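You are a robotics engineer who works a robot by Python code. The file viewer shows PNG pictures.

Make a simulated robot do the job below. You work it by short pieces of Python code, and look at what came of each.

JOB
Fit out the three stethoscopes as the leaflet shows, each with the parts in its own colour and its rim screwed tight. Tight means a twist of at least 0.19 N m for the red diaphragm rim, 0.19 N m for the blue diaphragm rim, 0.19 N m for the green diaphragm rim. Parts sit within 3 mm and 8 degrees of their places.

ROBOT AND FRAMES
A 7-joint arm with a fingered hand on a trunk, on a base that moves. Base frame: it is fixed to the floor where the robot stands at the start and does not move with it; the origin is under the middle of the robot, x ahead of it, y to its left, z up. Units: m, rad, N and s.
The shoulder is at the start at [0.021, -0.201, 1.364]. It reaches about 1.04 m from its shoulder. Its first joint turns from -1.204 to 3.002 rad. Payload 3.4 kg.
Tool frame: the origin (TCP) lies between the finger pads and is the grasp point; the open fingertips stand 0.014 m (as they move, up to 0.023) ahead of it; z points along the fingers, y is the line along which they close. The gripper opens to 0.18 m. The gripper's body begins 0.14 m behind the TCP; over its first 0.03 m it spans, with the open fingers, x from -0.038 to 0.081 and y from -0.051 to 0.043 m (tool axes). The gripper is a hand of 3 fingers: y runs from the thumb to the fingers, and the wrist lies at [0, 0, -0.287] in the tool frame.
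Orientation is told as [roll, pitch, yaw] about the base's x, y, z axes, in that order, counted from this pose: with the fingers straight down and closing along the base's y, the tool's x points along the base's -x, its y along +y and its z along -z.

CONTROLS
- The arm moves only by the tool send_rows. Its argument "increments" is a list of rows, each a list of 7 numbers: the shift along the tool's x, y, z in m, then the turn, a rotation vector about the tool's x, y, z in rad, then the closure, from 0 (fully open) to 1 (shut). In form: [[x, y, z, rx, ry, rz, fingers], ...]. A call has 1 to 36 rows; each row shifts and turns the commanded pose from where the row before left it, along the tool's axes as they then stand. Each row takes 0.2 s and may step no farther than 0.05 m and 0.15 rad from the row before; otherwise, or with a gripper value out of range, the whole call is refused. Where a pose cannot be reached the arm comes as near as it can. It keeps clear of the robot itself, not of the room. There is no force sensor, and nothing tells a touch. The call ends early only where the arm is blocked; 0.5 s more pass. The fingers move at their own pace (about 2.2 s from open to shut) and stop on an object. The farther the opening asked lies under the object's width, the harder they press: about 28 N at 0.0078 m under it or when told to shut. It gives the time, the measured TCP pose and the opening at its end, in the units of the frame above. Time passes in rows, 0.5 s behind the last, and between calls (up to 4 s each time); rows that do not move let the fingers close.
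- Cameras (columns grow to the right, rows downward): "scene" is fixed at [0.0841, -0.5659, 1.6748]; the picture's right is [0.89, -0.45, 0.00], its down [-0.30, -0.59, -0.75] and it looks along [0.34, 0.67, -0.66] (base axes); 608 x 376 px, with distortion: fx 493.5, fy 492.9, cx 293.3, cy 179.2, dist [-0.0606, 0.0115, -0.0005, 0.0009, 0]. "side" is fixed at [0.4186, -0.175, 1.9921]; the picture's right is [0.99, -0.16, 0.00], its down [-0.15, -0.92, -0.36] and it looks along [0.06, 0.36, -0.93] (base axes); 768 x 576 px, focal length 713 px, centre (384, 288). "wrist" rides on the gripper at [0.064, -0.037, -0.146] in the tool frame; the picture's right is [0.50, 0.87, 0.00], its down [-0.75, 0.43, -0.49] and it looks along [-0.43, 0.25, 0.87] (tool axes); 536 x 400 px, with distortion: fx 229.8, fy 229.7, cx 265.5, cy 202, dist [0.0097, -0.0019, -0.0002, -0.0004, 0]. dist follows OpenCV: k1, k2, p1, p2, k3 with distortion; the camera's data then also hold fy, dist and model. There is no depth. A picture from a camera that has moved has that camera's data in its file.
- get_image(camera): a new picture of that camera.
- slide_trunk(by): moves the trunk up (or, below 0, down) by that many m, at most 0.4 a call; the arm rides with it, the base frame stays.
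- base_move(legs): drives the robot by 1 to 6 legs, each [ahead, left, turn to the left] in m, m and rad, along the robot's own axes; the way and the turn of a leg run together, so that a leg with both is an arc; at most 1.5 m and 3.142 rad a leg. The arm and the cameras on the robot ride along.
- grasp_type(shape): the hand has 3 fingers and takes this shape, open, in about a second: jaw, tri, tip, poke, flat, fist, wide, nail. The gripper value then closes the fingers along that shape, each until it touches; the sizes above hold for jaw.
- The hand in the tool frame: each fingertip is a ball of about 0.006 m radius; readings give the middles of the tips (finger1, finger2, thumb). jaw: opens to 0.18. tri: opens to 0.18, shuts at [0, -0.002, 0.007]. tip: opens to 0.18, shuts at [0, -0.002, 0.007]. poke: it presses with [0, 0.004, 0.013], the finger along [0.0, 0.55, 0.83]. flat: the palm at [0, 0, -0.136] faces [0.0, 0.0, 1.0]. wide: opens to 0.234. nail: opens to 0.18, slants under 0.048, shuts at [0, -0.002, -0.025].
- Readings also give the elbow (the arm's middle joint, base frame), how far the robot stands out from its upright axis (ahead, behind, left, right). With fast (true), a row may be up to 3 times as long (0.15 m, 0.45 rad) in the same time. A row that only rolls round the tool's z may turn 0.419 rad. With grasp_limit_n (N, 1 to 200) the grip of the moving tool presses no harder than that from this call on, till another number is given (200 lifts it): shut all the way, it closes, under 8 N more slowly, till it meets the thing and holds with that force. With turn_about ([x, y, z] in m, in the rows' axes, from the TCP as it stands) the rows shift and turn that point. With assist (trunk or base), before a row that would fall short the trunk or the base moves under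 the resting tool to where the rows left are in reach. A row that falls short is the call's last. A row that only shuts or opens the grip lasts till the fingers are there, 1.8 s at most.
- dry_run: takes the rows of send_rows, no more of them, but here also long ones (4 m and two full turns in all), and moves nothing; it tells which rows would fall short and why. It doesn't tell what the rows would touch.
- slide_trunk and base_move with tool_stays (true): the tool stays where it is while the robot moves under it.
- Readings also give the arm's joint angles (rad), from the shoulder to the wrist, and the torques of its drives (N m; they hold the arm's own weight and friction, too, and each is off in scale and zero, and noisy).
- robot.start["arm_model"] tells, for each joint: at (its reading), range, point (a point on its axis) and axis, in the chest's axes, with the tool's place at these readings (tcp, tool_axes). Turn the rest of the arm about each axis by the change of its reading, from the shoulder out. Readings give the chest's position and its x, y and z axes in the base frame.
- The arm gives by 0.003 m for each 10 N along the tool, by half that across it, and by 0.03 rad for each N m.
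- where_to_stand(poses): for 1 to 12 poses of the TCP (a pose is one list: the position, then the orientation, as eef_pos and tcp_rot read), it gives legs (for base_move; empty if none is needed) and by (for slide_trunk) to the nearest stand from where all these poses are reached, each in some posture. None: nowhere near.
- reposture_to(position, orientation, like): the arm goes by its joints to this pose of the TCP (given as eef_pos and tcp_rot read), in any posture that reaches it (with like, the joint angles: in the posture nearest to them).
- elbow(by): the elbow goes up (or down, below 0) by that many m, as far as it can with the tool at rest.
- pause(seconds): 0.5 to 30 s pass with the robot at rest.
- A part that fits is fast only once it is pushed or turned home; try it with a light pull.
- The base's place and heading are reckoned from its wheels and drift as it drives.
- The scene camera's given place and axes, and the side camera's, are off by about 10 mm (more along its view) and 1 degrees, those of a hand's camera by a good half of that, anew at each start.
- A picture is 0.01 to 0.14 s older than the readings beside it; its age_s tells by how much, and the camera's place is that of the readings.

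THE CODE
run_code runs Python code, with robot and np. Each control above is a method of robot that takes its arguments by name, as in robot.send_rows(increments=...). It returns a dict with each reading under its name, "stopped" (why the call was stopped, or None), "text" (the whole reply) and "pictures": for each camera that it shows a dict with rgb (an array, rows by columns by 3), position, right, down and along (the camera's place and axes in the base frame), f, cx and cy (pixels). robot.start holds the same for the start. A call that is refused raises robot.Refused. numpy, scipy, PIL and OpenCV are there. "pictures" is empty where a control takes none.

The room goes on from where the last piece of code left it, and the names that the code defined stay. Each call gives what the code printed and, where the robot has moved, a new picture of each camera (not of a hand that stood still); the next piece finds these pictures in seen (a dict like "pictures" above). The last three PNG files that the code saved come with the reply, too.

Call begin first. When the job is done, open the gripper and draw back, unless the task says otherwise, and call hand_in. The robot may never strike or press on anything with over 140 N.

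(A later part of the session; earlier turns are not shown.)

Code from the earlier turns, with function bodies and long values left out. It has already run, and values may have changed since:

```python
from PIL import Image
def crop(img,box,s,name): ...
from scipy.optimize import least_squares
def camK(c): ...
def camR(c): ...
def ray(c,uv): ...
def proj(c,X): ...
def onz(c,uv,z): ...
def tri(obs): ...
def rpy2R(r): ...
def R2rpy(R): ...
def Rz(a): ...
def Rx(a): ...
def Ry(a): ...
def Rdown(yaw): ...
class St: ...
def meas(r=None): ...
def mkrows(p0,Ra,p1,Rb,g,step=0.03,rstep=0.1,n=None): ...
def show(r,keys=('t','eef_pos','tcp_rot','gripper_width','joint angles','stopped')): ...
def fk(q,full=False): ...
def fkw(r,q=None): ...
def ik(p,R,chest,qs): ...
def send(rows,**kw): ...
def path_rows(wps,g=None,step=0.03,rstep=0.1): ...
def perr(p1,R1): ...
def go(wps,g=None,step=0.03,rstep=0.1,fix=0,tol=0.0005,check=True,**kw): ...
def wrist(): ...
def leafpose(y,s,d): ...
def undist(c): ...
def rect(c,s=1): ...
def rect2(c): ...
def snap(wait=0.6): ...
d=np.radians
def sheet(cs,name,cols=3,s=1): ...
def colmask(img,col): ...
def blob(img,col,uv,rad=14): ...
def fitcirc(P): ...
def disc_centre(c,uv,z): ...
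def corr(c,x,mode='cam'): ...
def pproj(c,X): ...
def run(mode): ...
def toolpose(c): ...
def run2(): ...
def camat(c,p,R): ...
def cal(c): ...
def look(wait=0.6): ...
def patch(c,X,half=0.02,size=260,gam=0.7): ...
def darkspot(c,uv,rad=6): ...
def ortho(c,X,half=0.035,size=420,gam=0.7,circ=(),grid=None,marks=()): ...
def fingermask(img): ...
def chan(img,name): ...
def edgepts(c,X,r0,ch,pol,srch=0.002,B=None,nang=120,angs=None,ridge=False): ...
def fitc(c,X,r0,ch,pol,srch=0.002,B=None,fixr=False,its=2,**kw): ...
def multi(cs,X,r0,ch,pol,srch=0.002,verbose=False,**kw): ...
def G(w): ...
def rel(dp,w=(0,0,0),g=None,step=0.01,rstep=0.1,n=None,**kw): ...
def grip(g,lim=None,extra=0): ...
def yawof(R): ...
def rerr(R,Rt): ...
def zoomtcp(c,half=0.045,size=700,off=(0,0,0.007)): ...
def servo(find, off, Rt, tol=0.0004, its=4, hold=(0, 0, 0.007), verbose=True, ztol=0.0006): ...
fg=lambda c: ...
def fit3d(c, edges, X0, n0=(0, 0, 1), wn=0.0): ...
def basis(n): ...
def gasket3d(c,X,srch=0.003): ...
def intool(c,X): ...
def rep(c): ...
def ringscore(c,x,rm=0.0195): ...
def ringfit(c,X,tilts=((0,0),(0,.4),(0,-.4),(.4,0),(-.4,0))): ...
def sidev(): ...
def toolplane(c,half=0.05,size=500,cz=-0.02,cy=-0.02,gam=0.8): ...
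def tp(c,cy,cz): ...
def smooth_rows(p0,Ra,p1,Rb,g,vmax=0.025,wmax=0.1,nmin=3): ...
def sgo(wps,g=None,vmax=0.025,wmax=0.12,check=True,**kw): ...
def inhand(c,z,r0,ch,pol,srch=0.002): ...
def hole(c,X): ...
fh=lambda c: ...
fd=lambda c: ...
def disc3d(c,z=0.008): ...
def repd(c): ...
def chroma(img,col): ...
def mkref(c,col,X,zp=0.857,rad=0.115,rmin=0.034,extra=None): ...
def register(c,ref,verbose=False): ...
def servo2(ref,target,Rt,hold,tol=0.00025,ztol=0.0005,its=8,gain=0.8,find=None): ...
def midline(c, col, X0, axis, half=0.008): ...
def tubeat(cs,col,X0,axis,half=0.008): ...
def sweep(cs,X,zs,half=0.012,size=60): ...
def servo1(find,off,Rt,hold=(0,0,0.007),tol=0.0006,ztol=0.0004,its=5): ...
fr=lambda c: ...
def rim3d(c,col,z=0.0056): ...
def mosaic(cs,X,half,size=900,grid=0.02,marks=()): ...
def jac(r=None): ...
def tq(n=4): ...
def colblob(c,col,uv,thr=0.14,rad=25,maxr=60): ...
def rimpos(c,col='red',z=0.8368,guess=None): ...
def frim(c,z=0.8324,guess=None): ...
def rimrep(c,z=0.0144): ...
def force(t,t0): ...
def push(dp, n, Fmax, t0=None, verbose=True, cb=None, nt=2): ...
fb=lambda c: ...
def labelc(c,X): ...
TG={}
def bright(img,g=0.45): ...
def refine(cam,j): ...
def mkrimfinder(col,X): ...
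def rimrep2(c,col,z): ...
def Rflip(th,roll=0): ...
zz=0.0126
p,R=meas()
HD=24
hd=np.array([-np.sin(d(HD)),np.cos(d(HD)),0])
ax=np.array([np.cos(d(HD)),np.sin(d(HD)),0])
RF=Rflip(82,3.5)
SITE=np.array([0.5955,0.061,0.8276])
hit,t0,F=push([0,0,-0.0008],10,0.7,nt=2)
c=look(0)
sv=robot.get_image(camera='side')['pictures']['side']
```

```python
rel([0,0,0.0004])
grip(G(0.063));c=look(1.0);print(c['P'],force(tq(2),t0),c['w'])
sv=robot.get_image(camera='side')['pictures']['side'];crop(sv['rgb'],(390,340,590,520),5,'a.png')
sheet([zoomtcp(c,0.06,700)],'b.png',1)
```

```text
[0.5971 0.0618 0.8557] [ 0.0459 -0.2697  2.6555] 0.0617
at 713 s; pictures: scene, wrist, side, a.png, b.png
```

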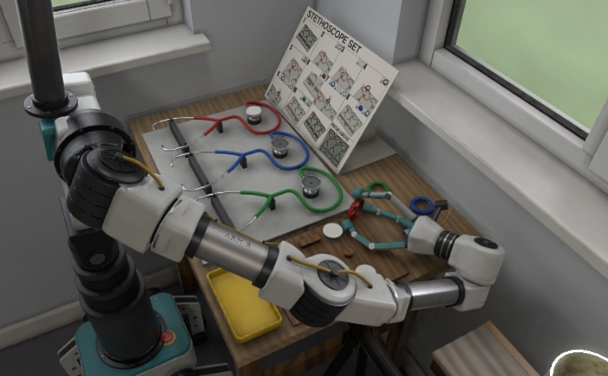

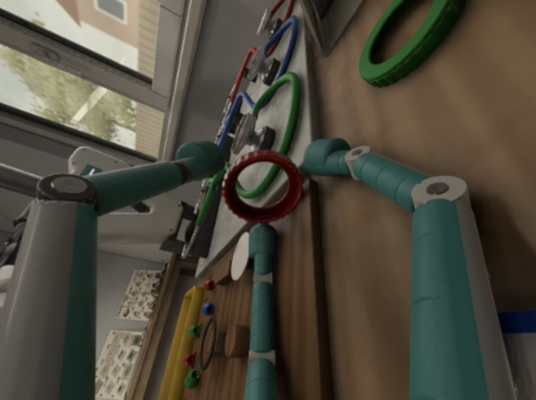

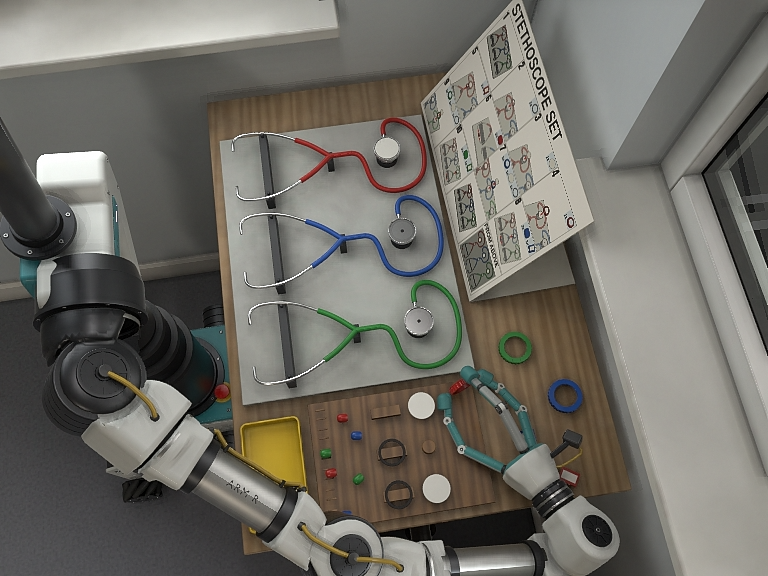

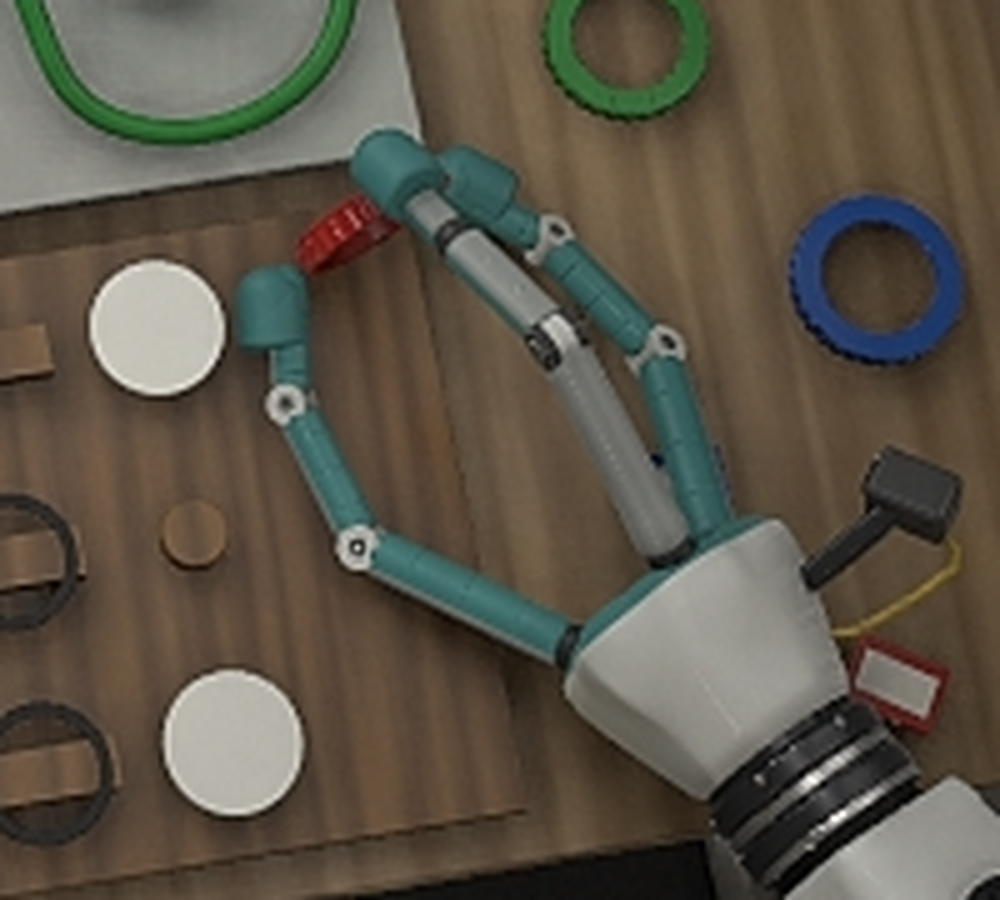

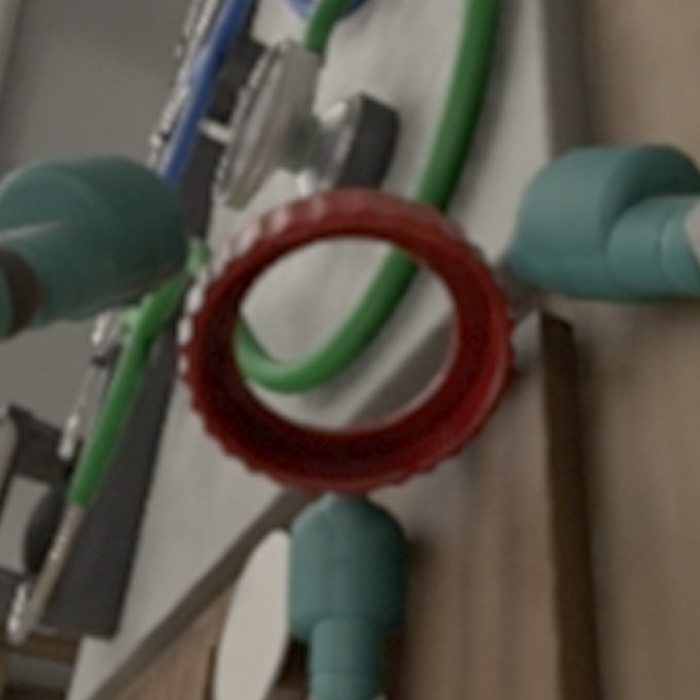

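```python
rel(-hd*0.005+[0,0,0.0012],-ax*d(6),n=4)
rel(-hd*0.010+[0,0,0.0015],-ax*d(6),n=4)
rel(-hd*0.012+[0,0,0.006],-ax*d(3),n=3)
c=look();cs=[c]
rel(-hd*0.01+[0,0,0.03],step=0.006)
p,R=meas()
sgo([(p+[0,0,0.04],Rflip(40)),([0.61,0.01,0.94],Rflip(0))],vmax=0.02,wmax=0.12)
c=look();cs.append(c)
sheet([zoomtcp(cs[0],0.07,600),patch(c,TG['blue'],0.04,600)],'a.png',2)
sv=robot.get_image(camera='scene')['pictures']['scene'];crop(sv['rgb'],(300,170,480,290),6,'b.png')
```

```text
at 724 s; pictures: scene, wrist, side, a.png, b.png
```

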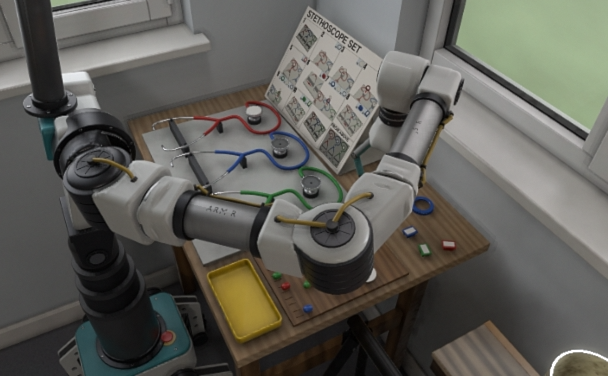

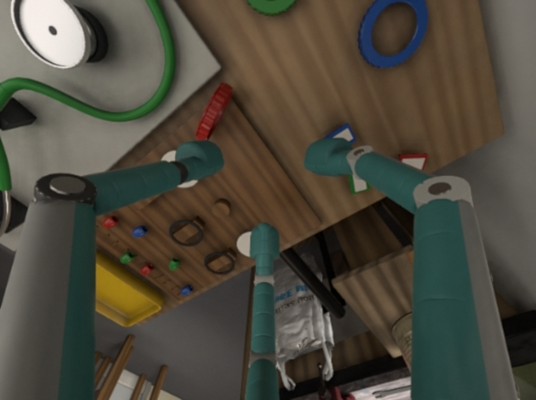

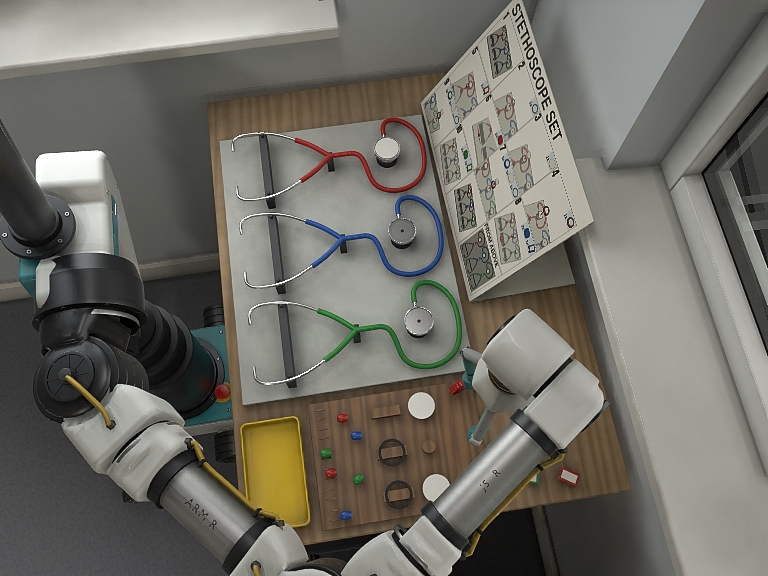

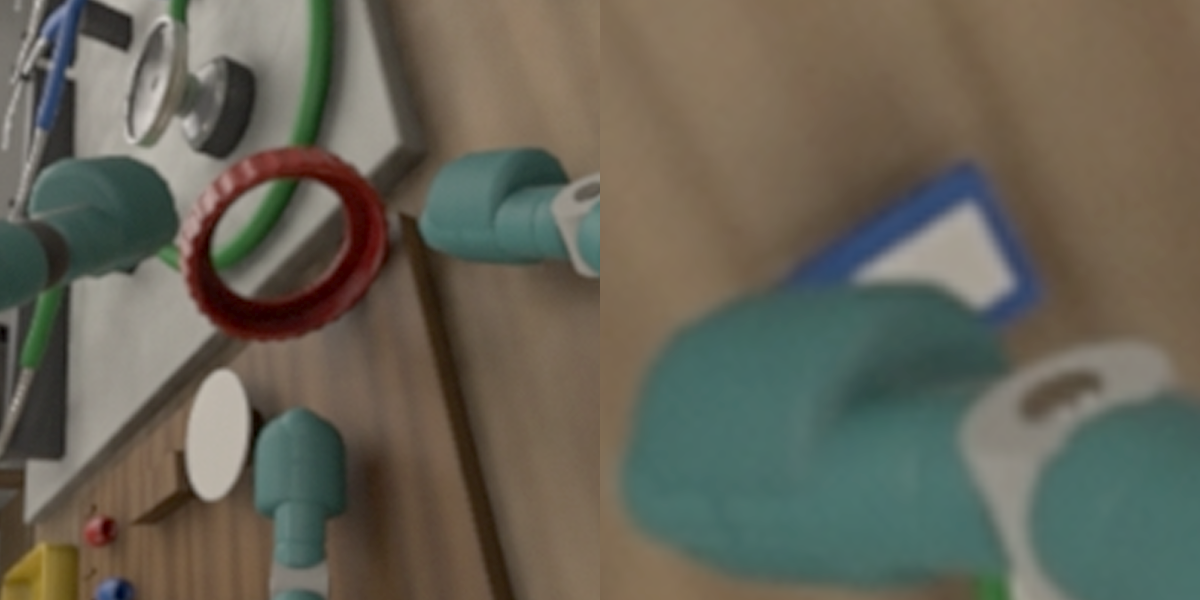

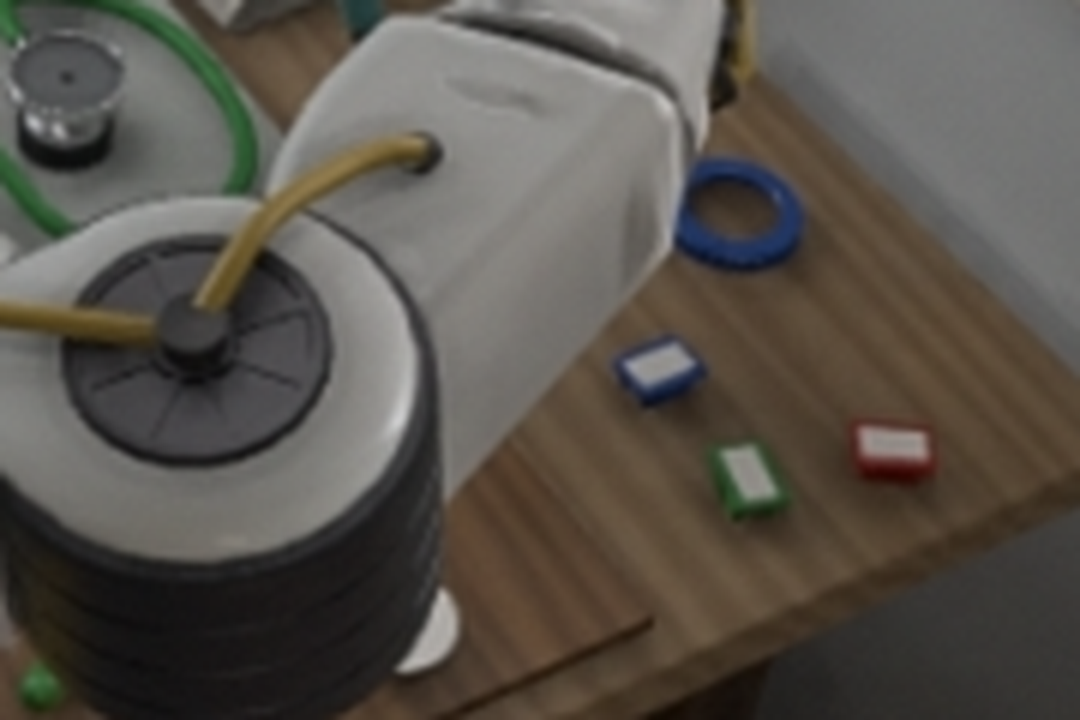

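```python
m=colblob(c,'red',proj(c,np.array([0.592,0.068,0.856])))[1];v,u=np.nonzero(m)
Pm=onz(c,np.c_[u,v].astype(float),0.8556);ctr=Pm.mean(0);ev=np.linalg.eigh(np.cov(Pm[:,:2].T))[1][:,1];print(ctr,np.degrees(np.arctan(ev[1]/ev[0])))
RS=ctr.copy();st0=RS+hd*0.040
sgo([(np.r_[st0[:2],0.93],Rflip(0)),(np.r_[st0[:2],0.8850],Rflip(0))],g=G(0.006),vmax=0.015)
c=look();print(c['P'])
sheet([zoomtcp(c,0.08,600),ortho(c,np.r_[RS[:2],0.8836],0.06,600,grid=0.01,marks=[c['P']])],'a.png',2)
```

```text
Traceback (most recent call last):
  File "code81", line 2, in <module>
    m=colblob(c,'red',proj(c,np.array([0.592,0.068,0.856])))[1];v,u=np.nonzero(m)
      ~~~~~~~^^^^^^^^^^^^^^^^^^^^^^^^^^^^^^^^^^^^^^^^^^^^^^^
  File "code60", line 7, in colblob
    dd=np.linalg.norm(cs_-uv,axis=1)+(ar<40)*1e3;i=dd.argmin();assert dd[i]<rad,dd[i]
                                                                      ^^^^^^^^^
AssertionError: 74.6470379848739
at 724 s; pictures: none, as the robot has not moved
```

```python
m=blob(c['rgb'],'red',proj(c,np.array([0.592,0.068,0.856])),20)[1];v,u=np.nonzero(m)
Pm=onz(c,np.c_[u,v].astype(float),0.8556);ctr=Pm.mean(0);ev=np.linalg.eigh(np.cov(Pm[:,:2].T))[1][:,1];print(ctr,np.degrees(np.arctan(ev[1]/ev[0])))
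RS=ctr.copy()
sheet([ortho(c,RS,0.05,600,grid=0.01)],'a.png',1)
```

```text
[0.5942 0.0695 0.8556] 19.72663990499611
at 724 s; pictures: a.png
```

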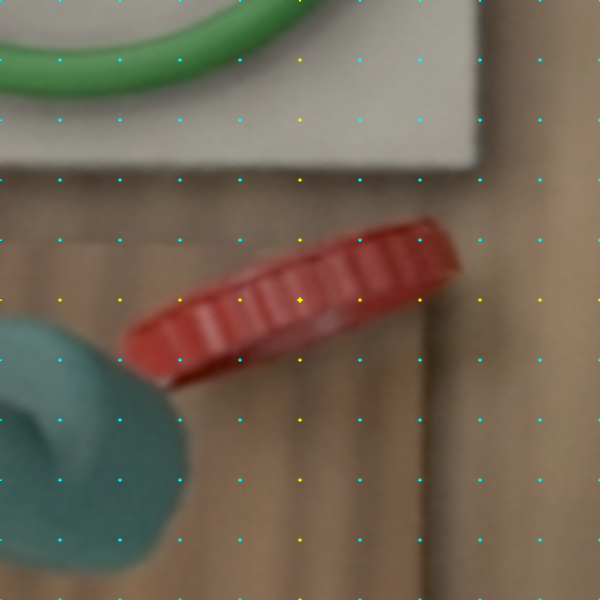

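```python
HD=21
hd=np.array([-np.sin(d(HD)),np.cos(d(HD)),0]);ax=np.array([np.cos(d(HD)),np.sin(d(HD)),0])
RS=np.array([0.5928,0.0692,0.8556]);st0=RS+hd*0.038
sgo([(np.r_[st0[:2],0.93],Rflip(0)),(np.r_[st0[:2],0.8850],Rflip(0))],g=G(0.006),vmax=0.015)
c=look();print(c['P']-RS);cs=[c]
rel(np.r_[(RS+hd*0.008-c['P'])[:2],0.885-c['P'][2]],step=0.002)
c=look(1.0);cs.append(c)
rel([0,0,0.02],step=0.005);grip(G(0.066));c=look();cs.append(c)
sheet([zoomtcp(x,0.08,500) for x in cs],'a.png',3)
```

```text
[-0.0133  0.0368  0.03  ]
at 737 s; pictures: scene, wrist, side, a.png
```

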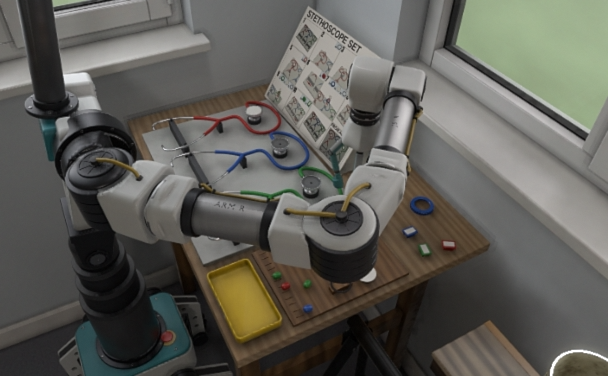

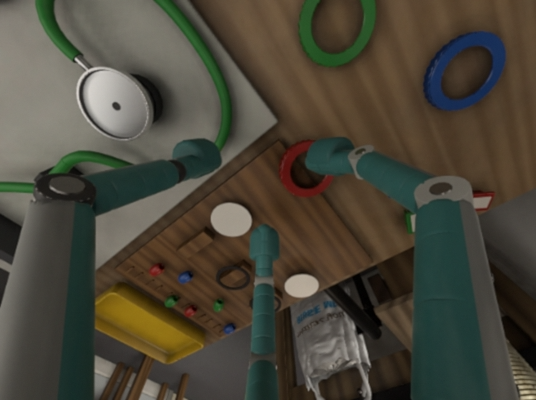

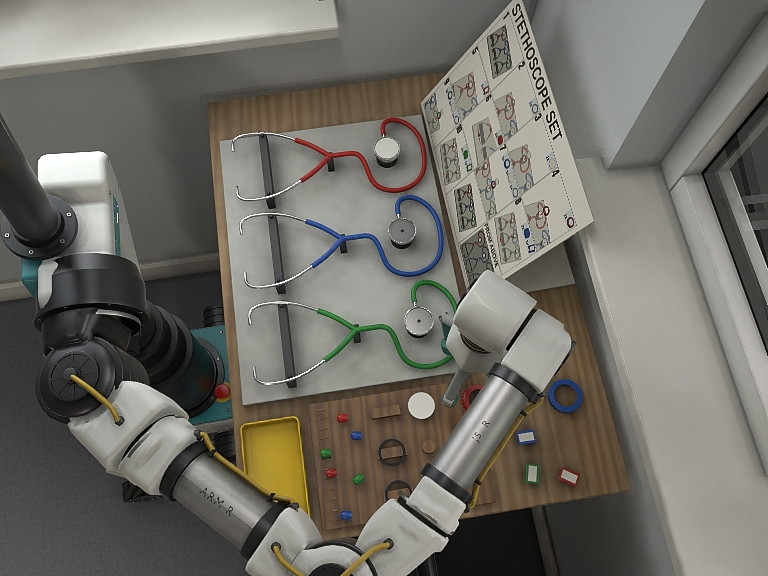

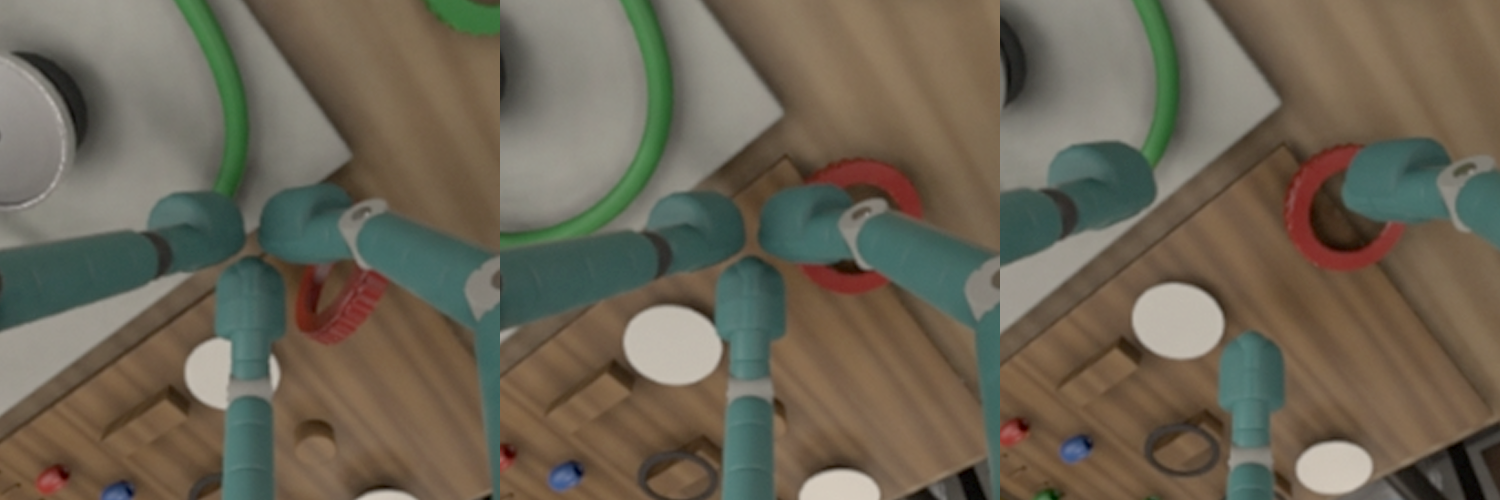

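```python
import inspect
c=look()
print(c['P'],yawof(c['R']),c['w'],c['q'])
```

```text
[0.5904 0.0759 0.9054] 200.81515235534516 0.0657 [ 1.799  0.892 -1.497  1.66  -1.511  1.705 -1.154]
at 737 s; pictures: scene, wrist, side
```

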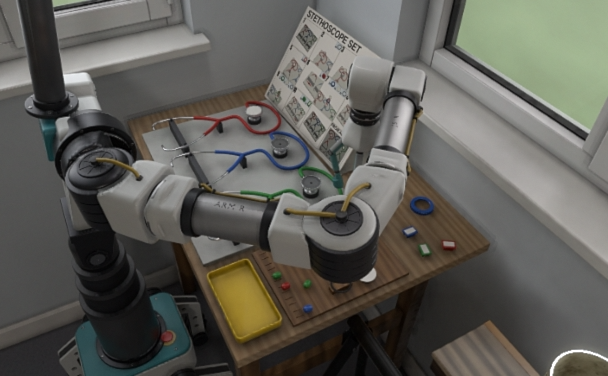

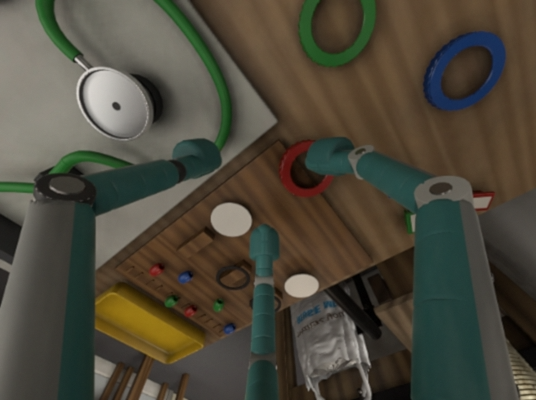

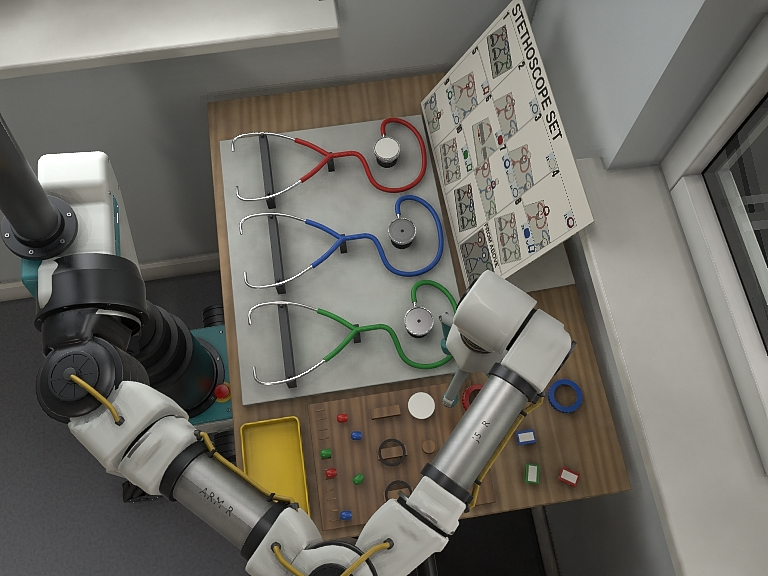

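```python
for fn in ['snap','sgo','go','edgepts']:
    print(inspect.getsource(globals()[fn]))
X=np.array([0.605,0.035,0.8366])
cs=[]
for (p,yw) in [((0.605,0.037,0.885),200),((0.605,0.037,0.885),140),((0.605,0.037,0.885),80)]:
    sgo([(np.array(p),Rdown(d(yw)))]) if False else None
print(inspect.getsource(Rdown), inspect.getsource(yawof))
```

```text
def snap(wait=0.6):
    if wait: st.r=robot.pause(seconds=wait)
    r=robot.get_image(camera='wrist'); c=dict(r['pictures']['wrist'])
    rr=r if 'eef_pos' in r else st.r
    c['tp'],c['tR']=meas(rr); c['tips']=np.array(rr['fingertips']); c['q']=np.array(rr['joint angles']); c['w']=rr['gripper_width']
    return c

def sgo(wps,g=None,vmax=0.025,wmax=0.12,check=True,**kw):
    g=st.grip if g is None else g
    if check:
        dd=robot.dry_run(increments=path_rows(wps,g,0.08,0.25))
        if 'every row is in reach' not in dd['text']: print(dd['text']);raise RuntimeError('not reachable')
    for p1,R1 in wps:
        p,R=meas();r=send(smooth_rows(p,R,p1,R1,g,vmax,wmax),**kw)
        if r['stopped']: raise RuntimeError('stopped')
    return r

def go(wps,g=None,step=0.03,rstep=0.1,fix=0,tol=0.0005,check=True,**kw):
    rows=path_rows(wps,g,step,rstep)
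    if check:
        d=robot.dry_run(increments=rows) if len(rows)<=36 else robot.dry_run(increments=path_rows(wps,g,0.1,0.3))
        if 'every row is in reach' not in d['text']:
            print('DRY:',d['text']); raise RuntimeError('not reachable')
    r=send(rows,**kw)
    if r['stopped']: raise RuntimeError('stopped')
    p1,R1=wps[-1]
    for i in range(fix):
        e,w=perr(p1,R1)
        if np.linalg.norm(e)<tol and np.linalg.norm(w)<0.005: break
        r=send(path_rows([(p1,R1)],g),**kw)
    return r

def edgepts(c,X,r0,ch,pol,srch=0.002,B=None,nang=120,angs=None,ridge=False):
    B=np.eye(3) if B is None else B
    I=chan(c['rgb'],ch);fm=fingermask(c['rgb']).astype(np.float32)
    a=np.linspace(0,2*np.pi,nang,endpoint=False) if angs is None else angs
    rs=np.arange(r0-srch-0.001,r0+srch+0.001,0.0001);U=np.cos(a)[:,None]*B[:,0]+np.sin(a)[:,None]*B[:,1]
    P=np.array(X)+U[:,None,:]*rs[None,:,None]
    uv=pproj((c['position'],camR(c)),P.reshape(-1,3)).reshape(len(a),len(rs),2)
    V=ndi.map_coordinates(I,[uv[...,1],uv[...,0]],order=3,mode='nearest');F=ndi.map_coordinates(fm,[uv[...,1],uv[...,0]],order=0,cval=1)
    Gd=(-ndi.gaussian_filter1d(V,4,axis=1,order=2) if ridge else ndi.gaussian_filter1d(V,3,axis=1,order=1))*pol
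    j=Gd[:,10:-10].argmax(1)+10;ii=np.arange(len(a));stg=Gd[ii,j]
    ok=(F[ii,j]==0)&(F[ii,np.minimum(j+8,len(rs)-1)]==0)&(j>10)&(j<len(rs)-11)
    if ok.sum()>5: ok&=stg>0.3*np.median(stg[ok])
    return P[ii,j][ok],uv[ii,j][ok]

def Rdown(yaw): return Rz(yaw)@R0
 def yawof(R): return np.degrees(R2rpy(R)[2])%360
at 737 s; pictures: none, as the robot has not moved
```

```python
cs=[]
for (p,yw) in [((0.605,0.037,0.880),200),((0.605,0.037,0.880),140),((0.605,0.037,0.880),80)]:
    sgo([(np.array(p),Rdown(d(yw)))],vmax=0.02,wmax=0.2)
    cs.append(look(0.6))
sheet(cs+[ortho(c,X,0.06,536,grid=0.01)[68:468] for c in cs],'a.png',3)
```

```text
at 745 s; pictures: scene, wrist, side, a.png
```

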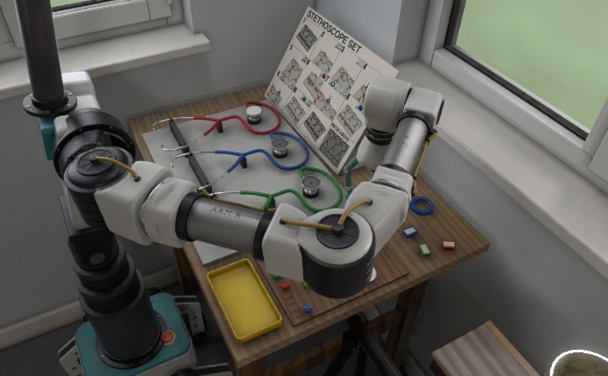

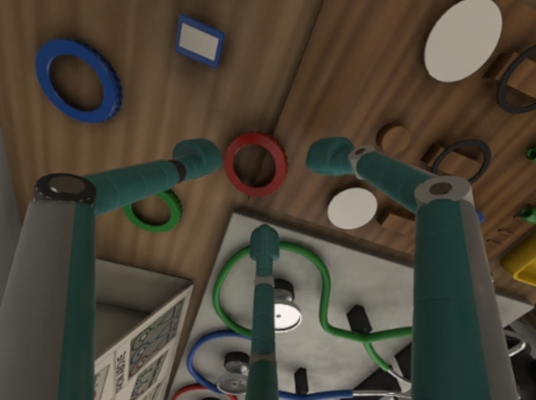

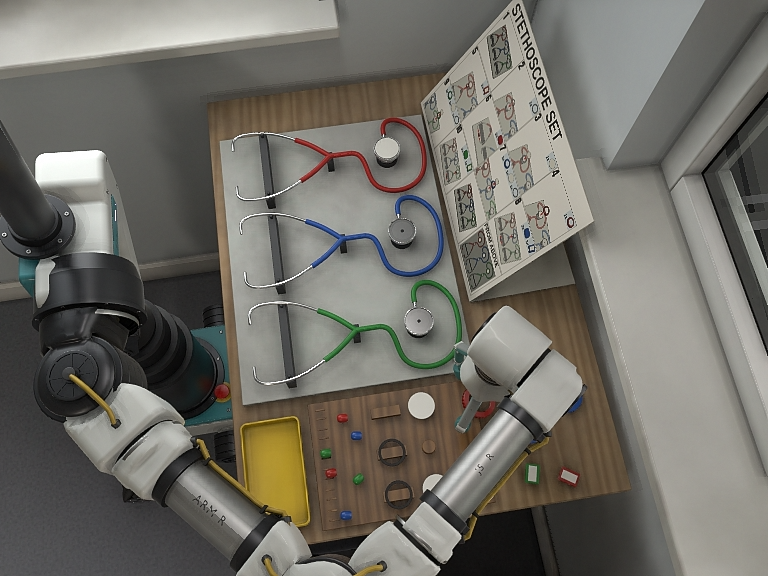

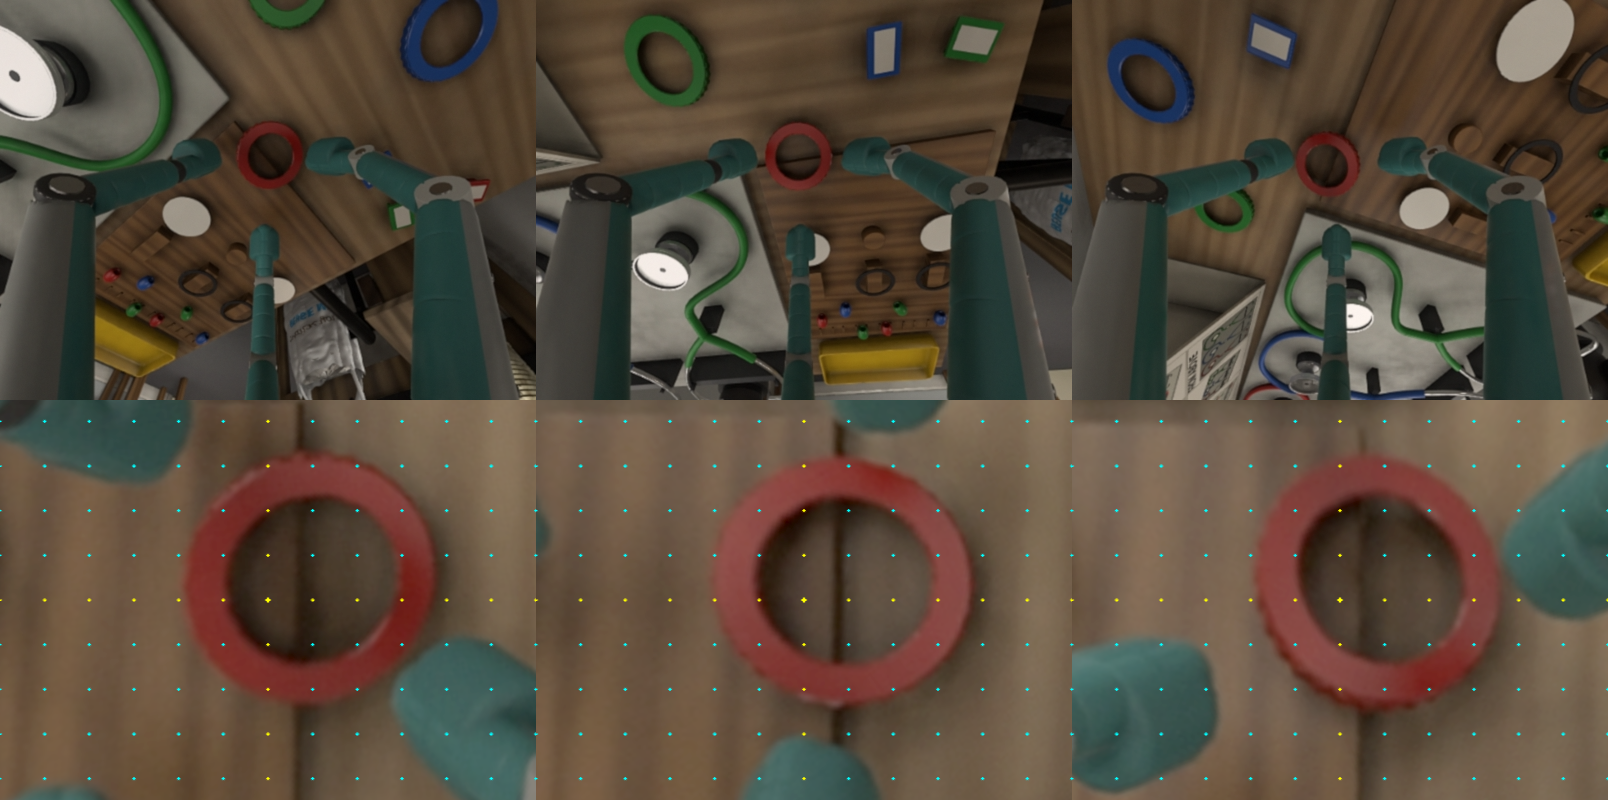

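```python
X=np.array([0.6145,0.0415,0.8355])
def fitmv(cs,X,r,ch,pol,n=(0,0,1),srch=0.002,its=3,r2=None):
    X=np.array(X,float);n=np.array(n,float);n/=np.linalg.norm(n)
    for it in range(its):
        rays=[]
        for c in cs:
            uv=edgepts(c,X,r,ch,pol,srch if it==0 else 0.0012,basis(n))[1]
            if len(uv)>10: rays.append((np.array(c['position']),ray(c,uv)))
        def f(x):
            nn=np.array([x[3],x[4],1.]);nn/=np.linalg.norm(nn);out=[]
            for o,D_ in rays:
                P=o+D_*(((x[:3]-o)@nn)/(D_@nn))[:,None];out.append(np.linalg.norm(P-x[:3],axis=1)-r)
            return np.concatenate(out)
        s=least_squares(f,np.r_[X,n[0]/n[2],n[1]/n[2]],loss='cauchy',f_scale=0.0002,x_scale=[.001]*3+[.02]*2)
        X=s.x[:3];n=np.array([s.x[3],s.x[4],1.]);n/=np.linalg.norm(n)
    return X,n,np.median(np.abs(s.fun)),len(s.fun)
print(fitmv(cs,X,0.0188,'red',1,(0.2,0,1)))
print(fitmv(cs,X,0.0188,'red',1,(0.0,0,1)))
for c in cs: print(fitmv([c],X,0.0188,'red',1,(0.2,0,1)))
```

```text
(array([0.6149, 0.0394, 0.8367]), array([0.272 , 0.0073, 0.9623]), np.float64(0.00019874623912277158), 360)
(array([0.6149, 0.0394, 0.8367]), array([0.2734, 0.0069, 0.9619]), np.float64(0.0001923897198738804), 360)
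(array([0.6155, 0.0395, 0.8371]), array([ 0.2626, -0.0208,  0.9647]), np.float64(0.00010124450971017024), 120)
(array([0.6144, 0.0392, 0.8359]), array([ 0.2281, -0.0511,  0.9723]), np.float64(9.059555773382674e-05), 120)
(array([0.6148, 0.0395, 0.8368]), array([0.2679, 0.0194, 0.9633]), np.float64(9.947203856993866e-05), 120)
at 745 s; pictures: none, as the robot has not moved
```

```python
Xr=np.array([0.6149,0.0394,0.8367]);nr=np.array([0.27,0.0,0.963]);nr/=np.linalg.norm(nr)
Rt=Ry(d(15.5))@Rdown(d(150))
print(Rt[:,2])
def findtilt(c):
    a=fitc(c,Xr,0.0188,'red',1,0.003,B=basis(nr));assert a is not None and a[3]>70 and a[2]<0.00025 and abs(a[1]-0.0188)<0.0006,a and a[:4];print('  found',a[0],round(a[1],5));return a[0]
sgo([(Xr+nr*0.04,Rt),(Xr+nr*0.024,Rt)],vmax=0.02,wmax=0.15)
c,e=servo1(findtilt,nr*0.017,Rt,hold=(0,0,0.0055))
print(fitmv([c],Xr,0.0188,'red',1,nr))
Image.fromarray(zoomtcp(c,0.06)).save('a.png') if isinstance(zoomtcp(c,0.06),np.ndarray) else zoomtcp(c,0.06).save('a.png')
```

```text
[-0.2672  0.     -0.9636]
  found [0.6154 0.0395 0.8366] 0.01866
servo err mm [ 0.58  0.82 -2.57] rot [-0.0034 -0.0024 -0.0025]
  found [0.6158 0.0396 0.8364] 0.01865
servo err mm [-0.98  0.23  0.09] rot [-0.0039 -0.0019 -0.002 ]
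  found [0.6162 0.0389 0.8363] 0.01865
servo err mm [-0.29  0.23 -0.41] rot [-0.0036 -0.0019 -0.0017]
  found [0.6147 0.0402 0.8368] 0.01865
servo err mm [ 0.4  -0.28  0.23] rot [-0.0058 -0.0016 -0.003 ]
(array([0.6142, 0.0402, 0.8361]), array([ 0.2586, -0.0098,  0.9659]), np.float64(9.96483069296266e-05), 120)
at 752 s; pictures: scene, wrist, side, a.png
```

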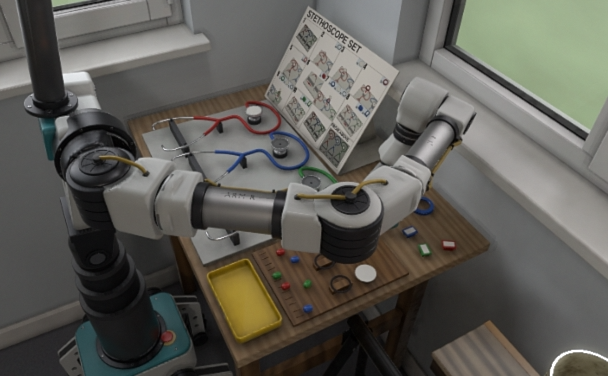

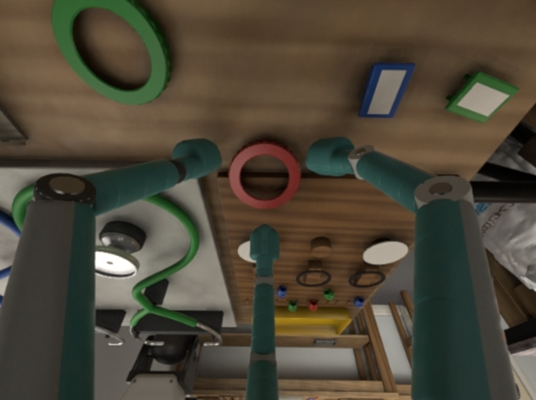

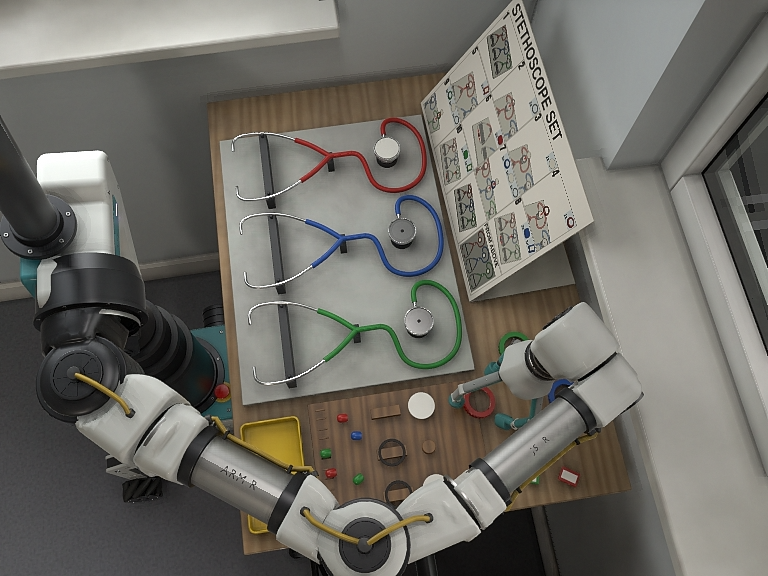

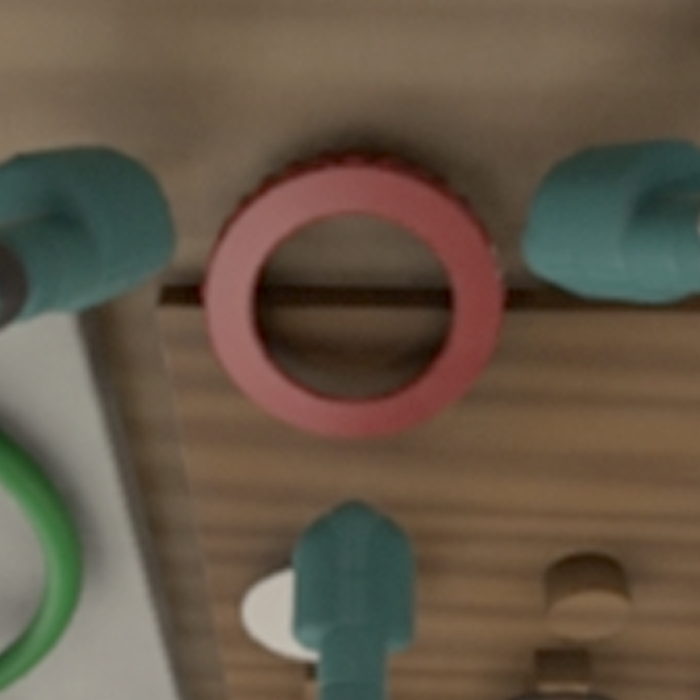

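```python
rel(-nr*0.008,step=0.003)
c,e=servo1(findtilt,nr*0.007,Rt,hold=(0,0,0.0055),tol=0.0005,ztol=0.0007)
hit,t0,F=push(-nr*0.0018,4,2.0)
c=look();print(intool(c,findtilt(c)))
a=fitmv([c],Xr,0.0188,'red',1,nr);print(intool(c,a[0]),a[1])
Image.fromarray(np.array(zoomtcp(c,0.06))).save('a.png')
```

```text
found [0.6161 0.0389 0.8364] 0.01864
servo err mm [-0.31 -0.79 -2.01] rot [-0.0028 -0.0019 -0.0028]
  found [0.6169 0.0393 0.8361] 0.01855
servo err mm [0.44 0.62 1.06] rot [-0.0027 -0.0009 -0.0023]
  found [0.6157 0.0394 0.8365] 0.01856
servo err mm [-0.22 -0.45 -0.36] rot [-0.0033 -0.0013 -0.0015]
0 P [0.6192 0.0406 0.8485] F [ 0.  -0.  -0.1] t7 0.14 
1 P [0.6174 0.0395 0.8467] F [ 0.1 -0.   0. ] t7 0.14 
2 P [0.6153 0.0406 0.8433] F [ 0.   0.1 -0.2] t7 0.15 
3 P [0.6179 0.0387 0.8418] F [ 0.  -0.1 -0.1] t7 0.15 
  found [0.6169 0.0395 0.8361] 0.01852
[-0.0005 -0.0002  0.0052]
[-0.0016  0.0004  0.0076] [ 0.279  -0.0139  0.9602]
at 765 s; pictures: scene, wrist, side, a.png
```

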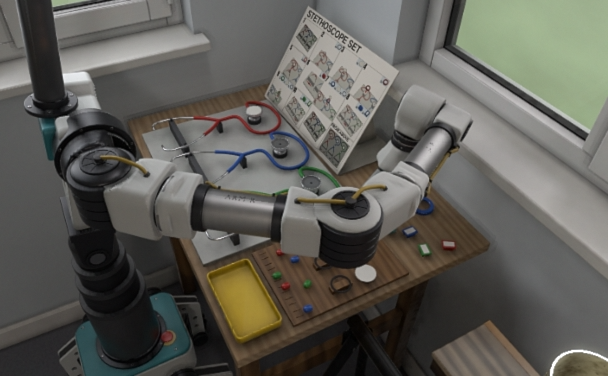

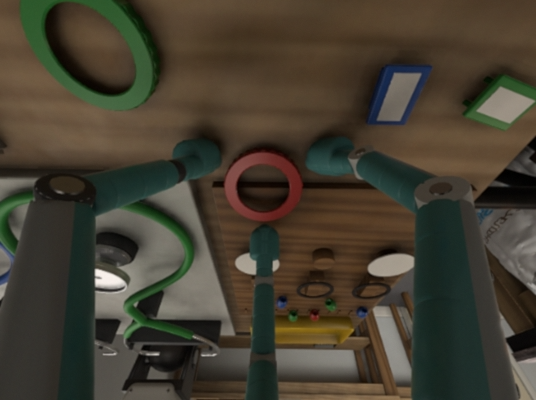

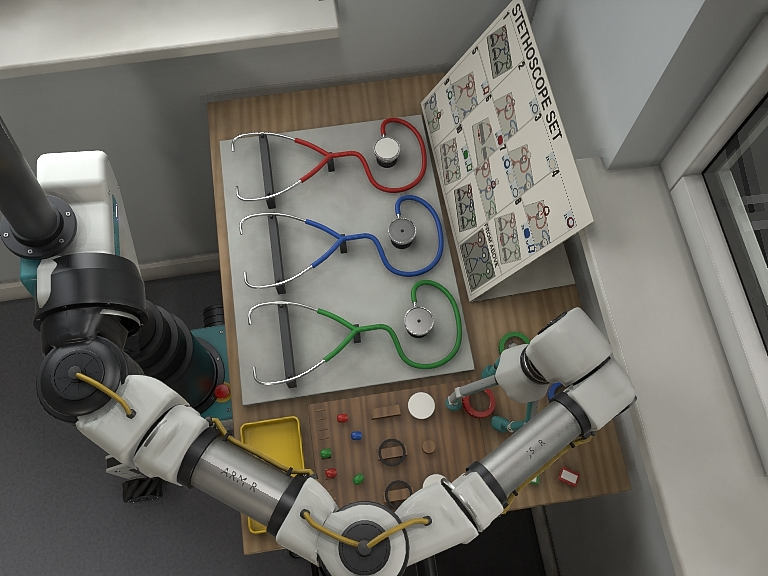

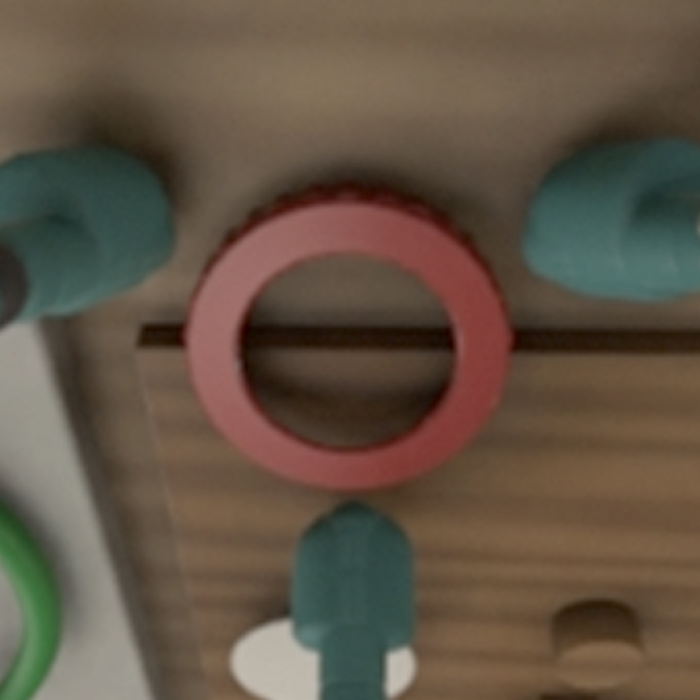

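```python
hit,t0,F=push(-nr*0.0008,5,1.0,t0=t0)
c=look();print(intool(c,findtilt(c)))
a=fitmv([c],Xr,0.0188,'red',1,nr);print(intool(c,a[0]),a[1])
print(c['tips'])
Image.fromarray(np.array(zoomtcp(c,0.06))).save('a.png')
```

```text
0 P [0.6172 0.0393 0.8414] F [ 0. -0. -0.] t7 0.14 
1 P [0.6165 0.0394 0.841 ] F [ 0.1 -0.1  0.5] t7 0.1 
2 P [0.616  0.0387 0.8403] F [ 0.1 -0.   0.5] t7 0.14 
3 P [0.6162 0.0386 0.8399] F [0.  0.9 2.8] t7 0.18 
  found [0.616  0.0402 0.8364] 0.01864
[-0.0001 -0.0003  0.0035]
[-0.0008  0.0001  0.005 ] [ 0.2769 -0.0045  0.9609]
[[ 0.0342  0.0199  0.0071]
 [-0.0341  0.0202  0.0079]
 [-0.0001 -0.0392  0.0067]]
at 772 s; pictures: scene, wrist, side, a.png
```

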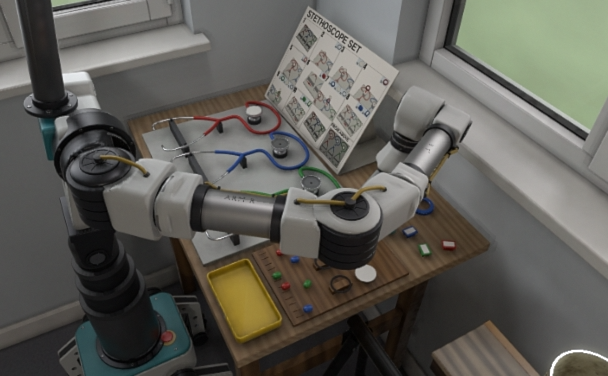

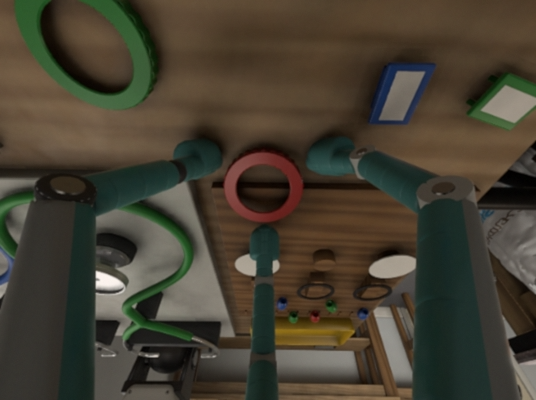

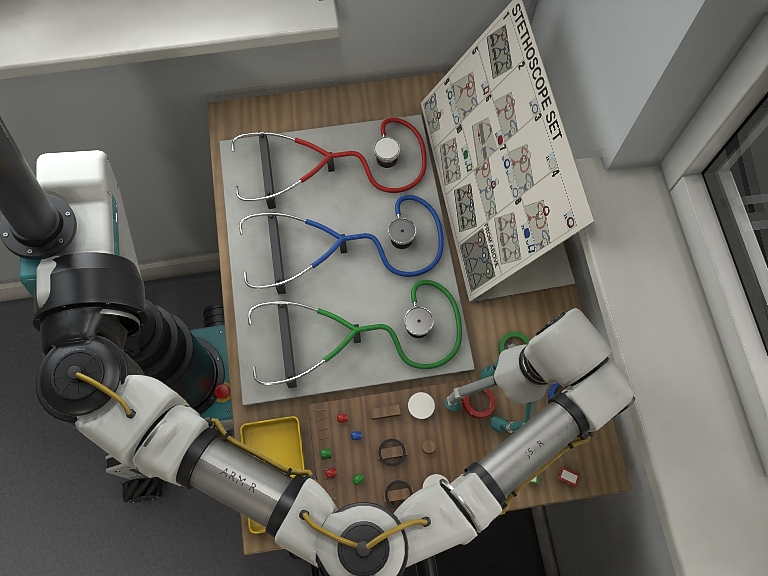

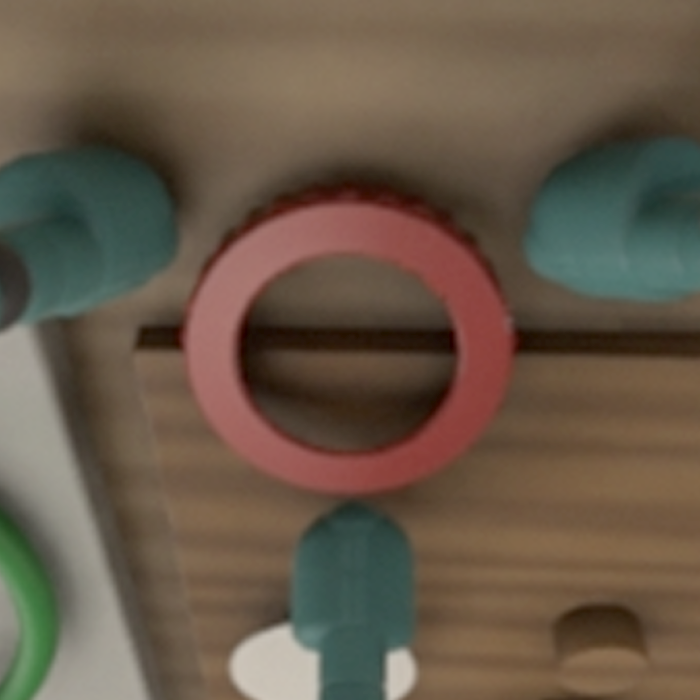

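```python
rel(nr*0.0006)
grip(1.0,lim=1.5,extra=2)
cs=[]
c=look();rimrep2(c,'red',0.005)
rel(nr*0.004,step=0.001)
c=look();rimrep2(c,'red',0.005)
c=look(2);rimrep2(c,'red',0.005)
sheet([np.array(zoomtcp(c,0.05,500)) for c in cs],'a.png',3)
```

```text
773.7 fixed z [-0.001  0.002  0.005] 0.0189 3d [-0.0005  0.0018  0.0041] [-0.0001  0.01   -1.    ] w 0.0531 R [0.0338 0.0346 0.0319]
775.5 fixed z [-0.0011  0.0021  0.005 ] 0.01894 3d [-0.0005  0.0018  0.0037] [ 0.0005  0.0175 -0.9998] w 0.0531 R [0.0338 0.0346 0.0319]
777.5 fixed z [-0.0011  0.0021  0.005 ] 0.01891 3d [-0.0007  0.0019  0.0041] [-0.      0.0088 -1.    ] w 0.0531 R [0.0338 0.0346 0.0319]
at 777 s; pictures: scene, wrist, side, a.png
```

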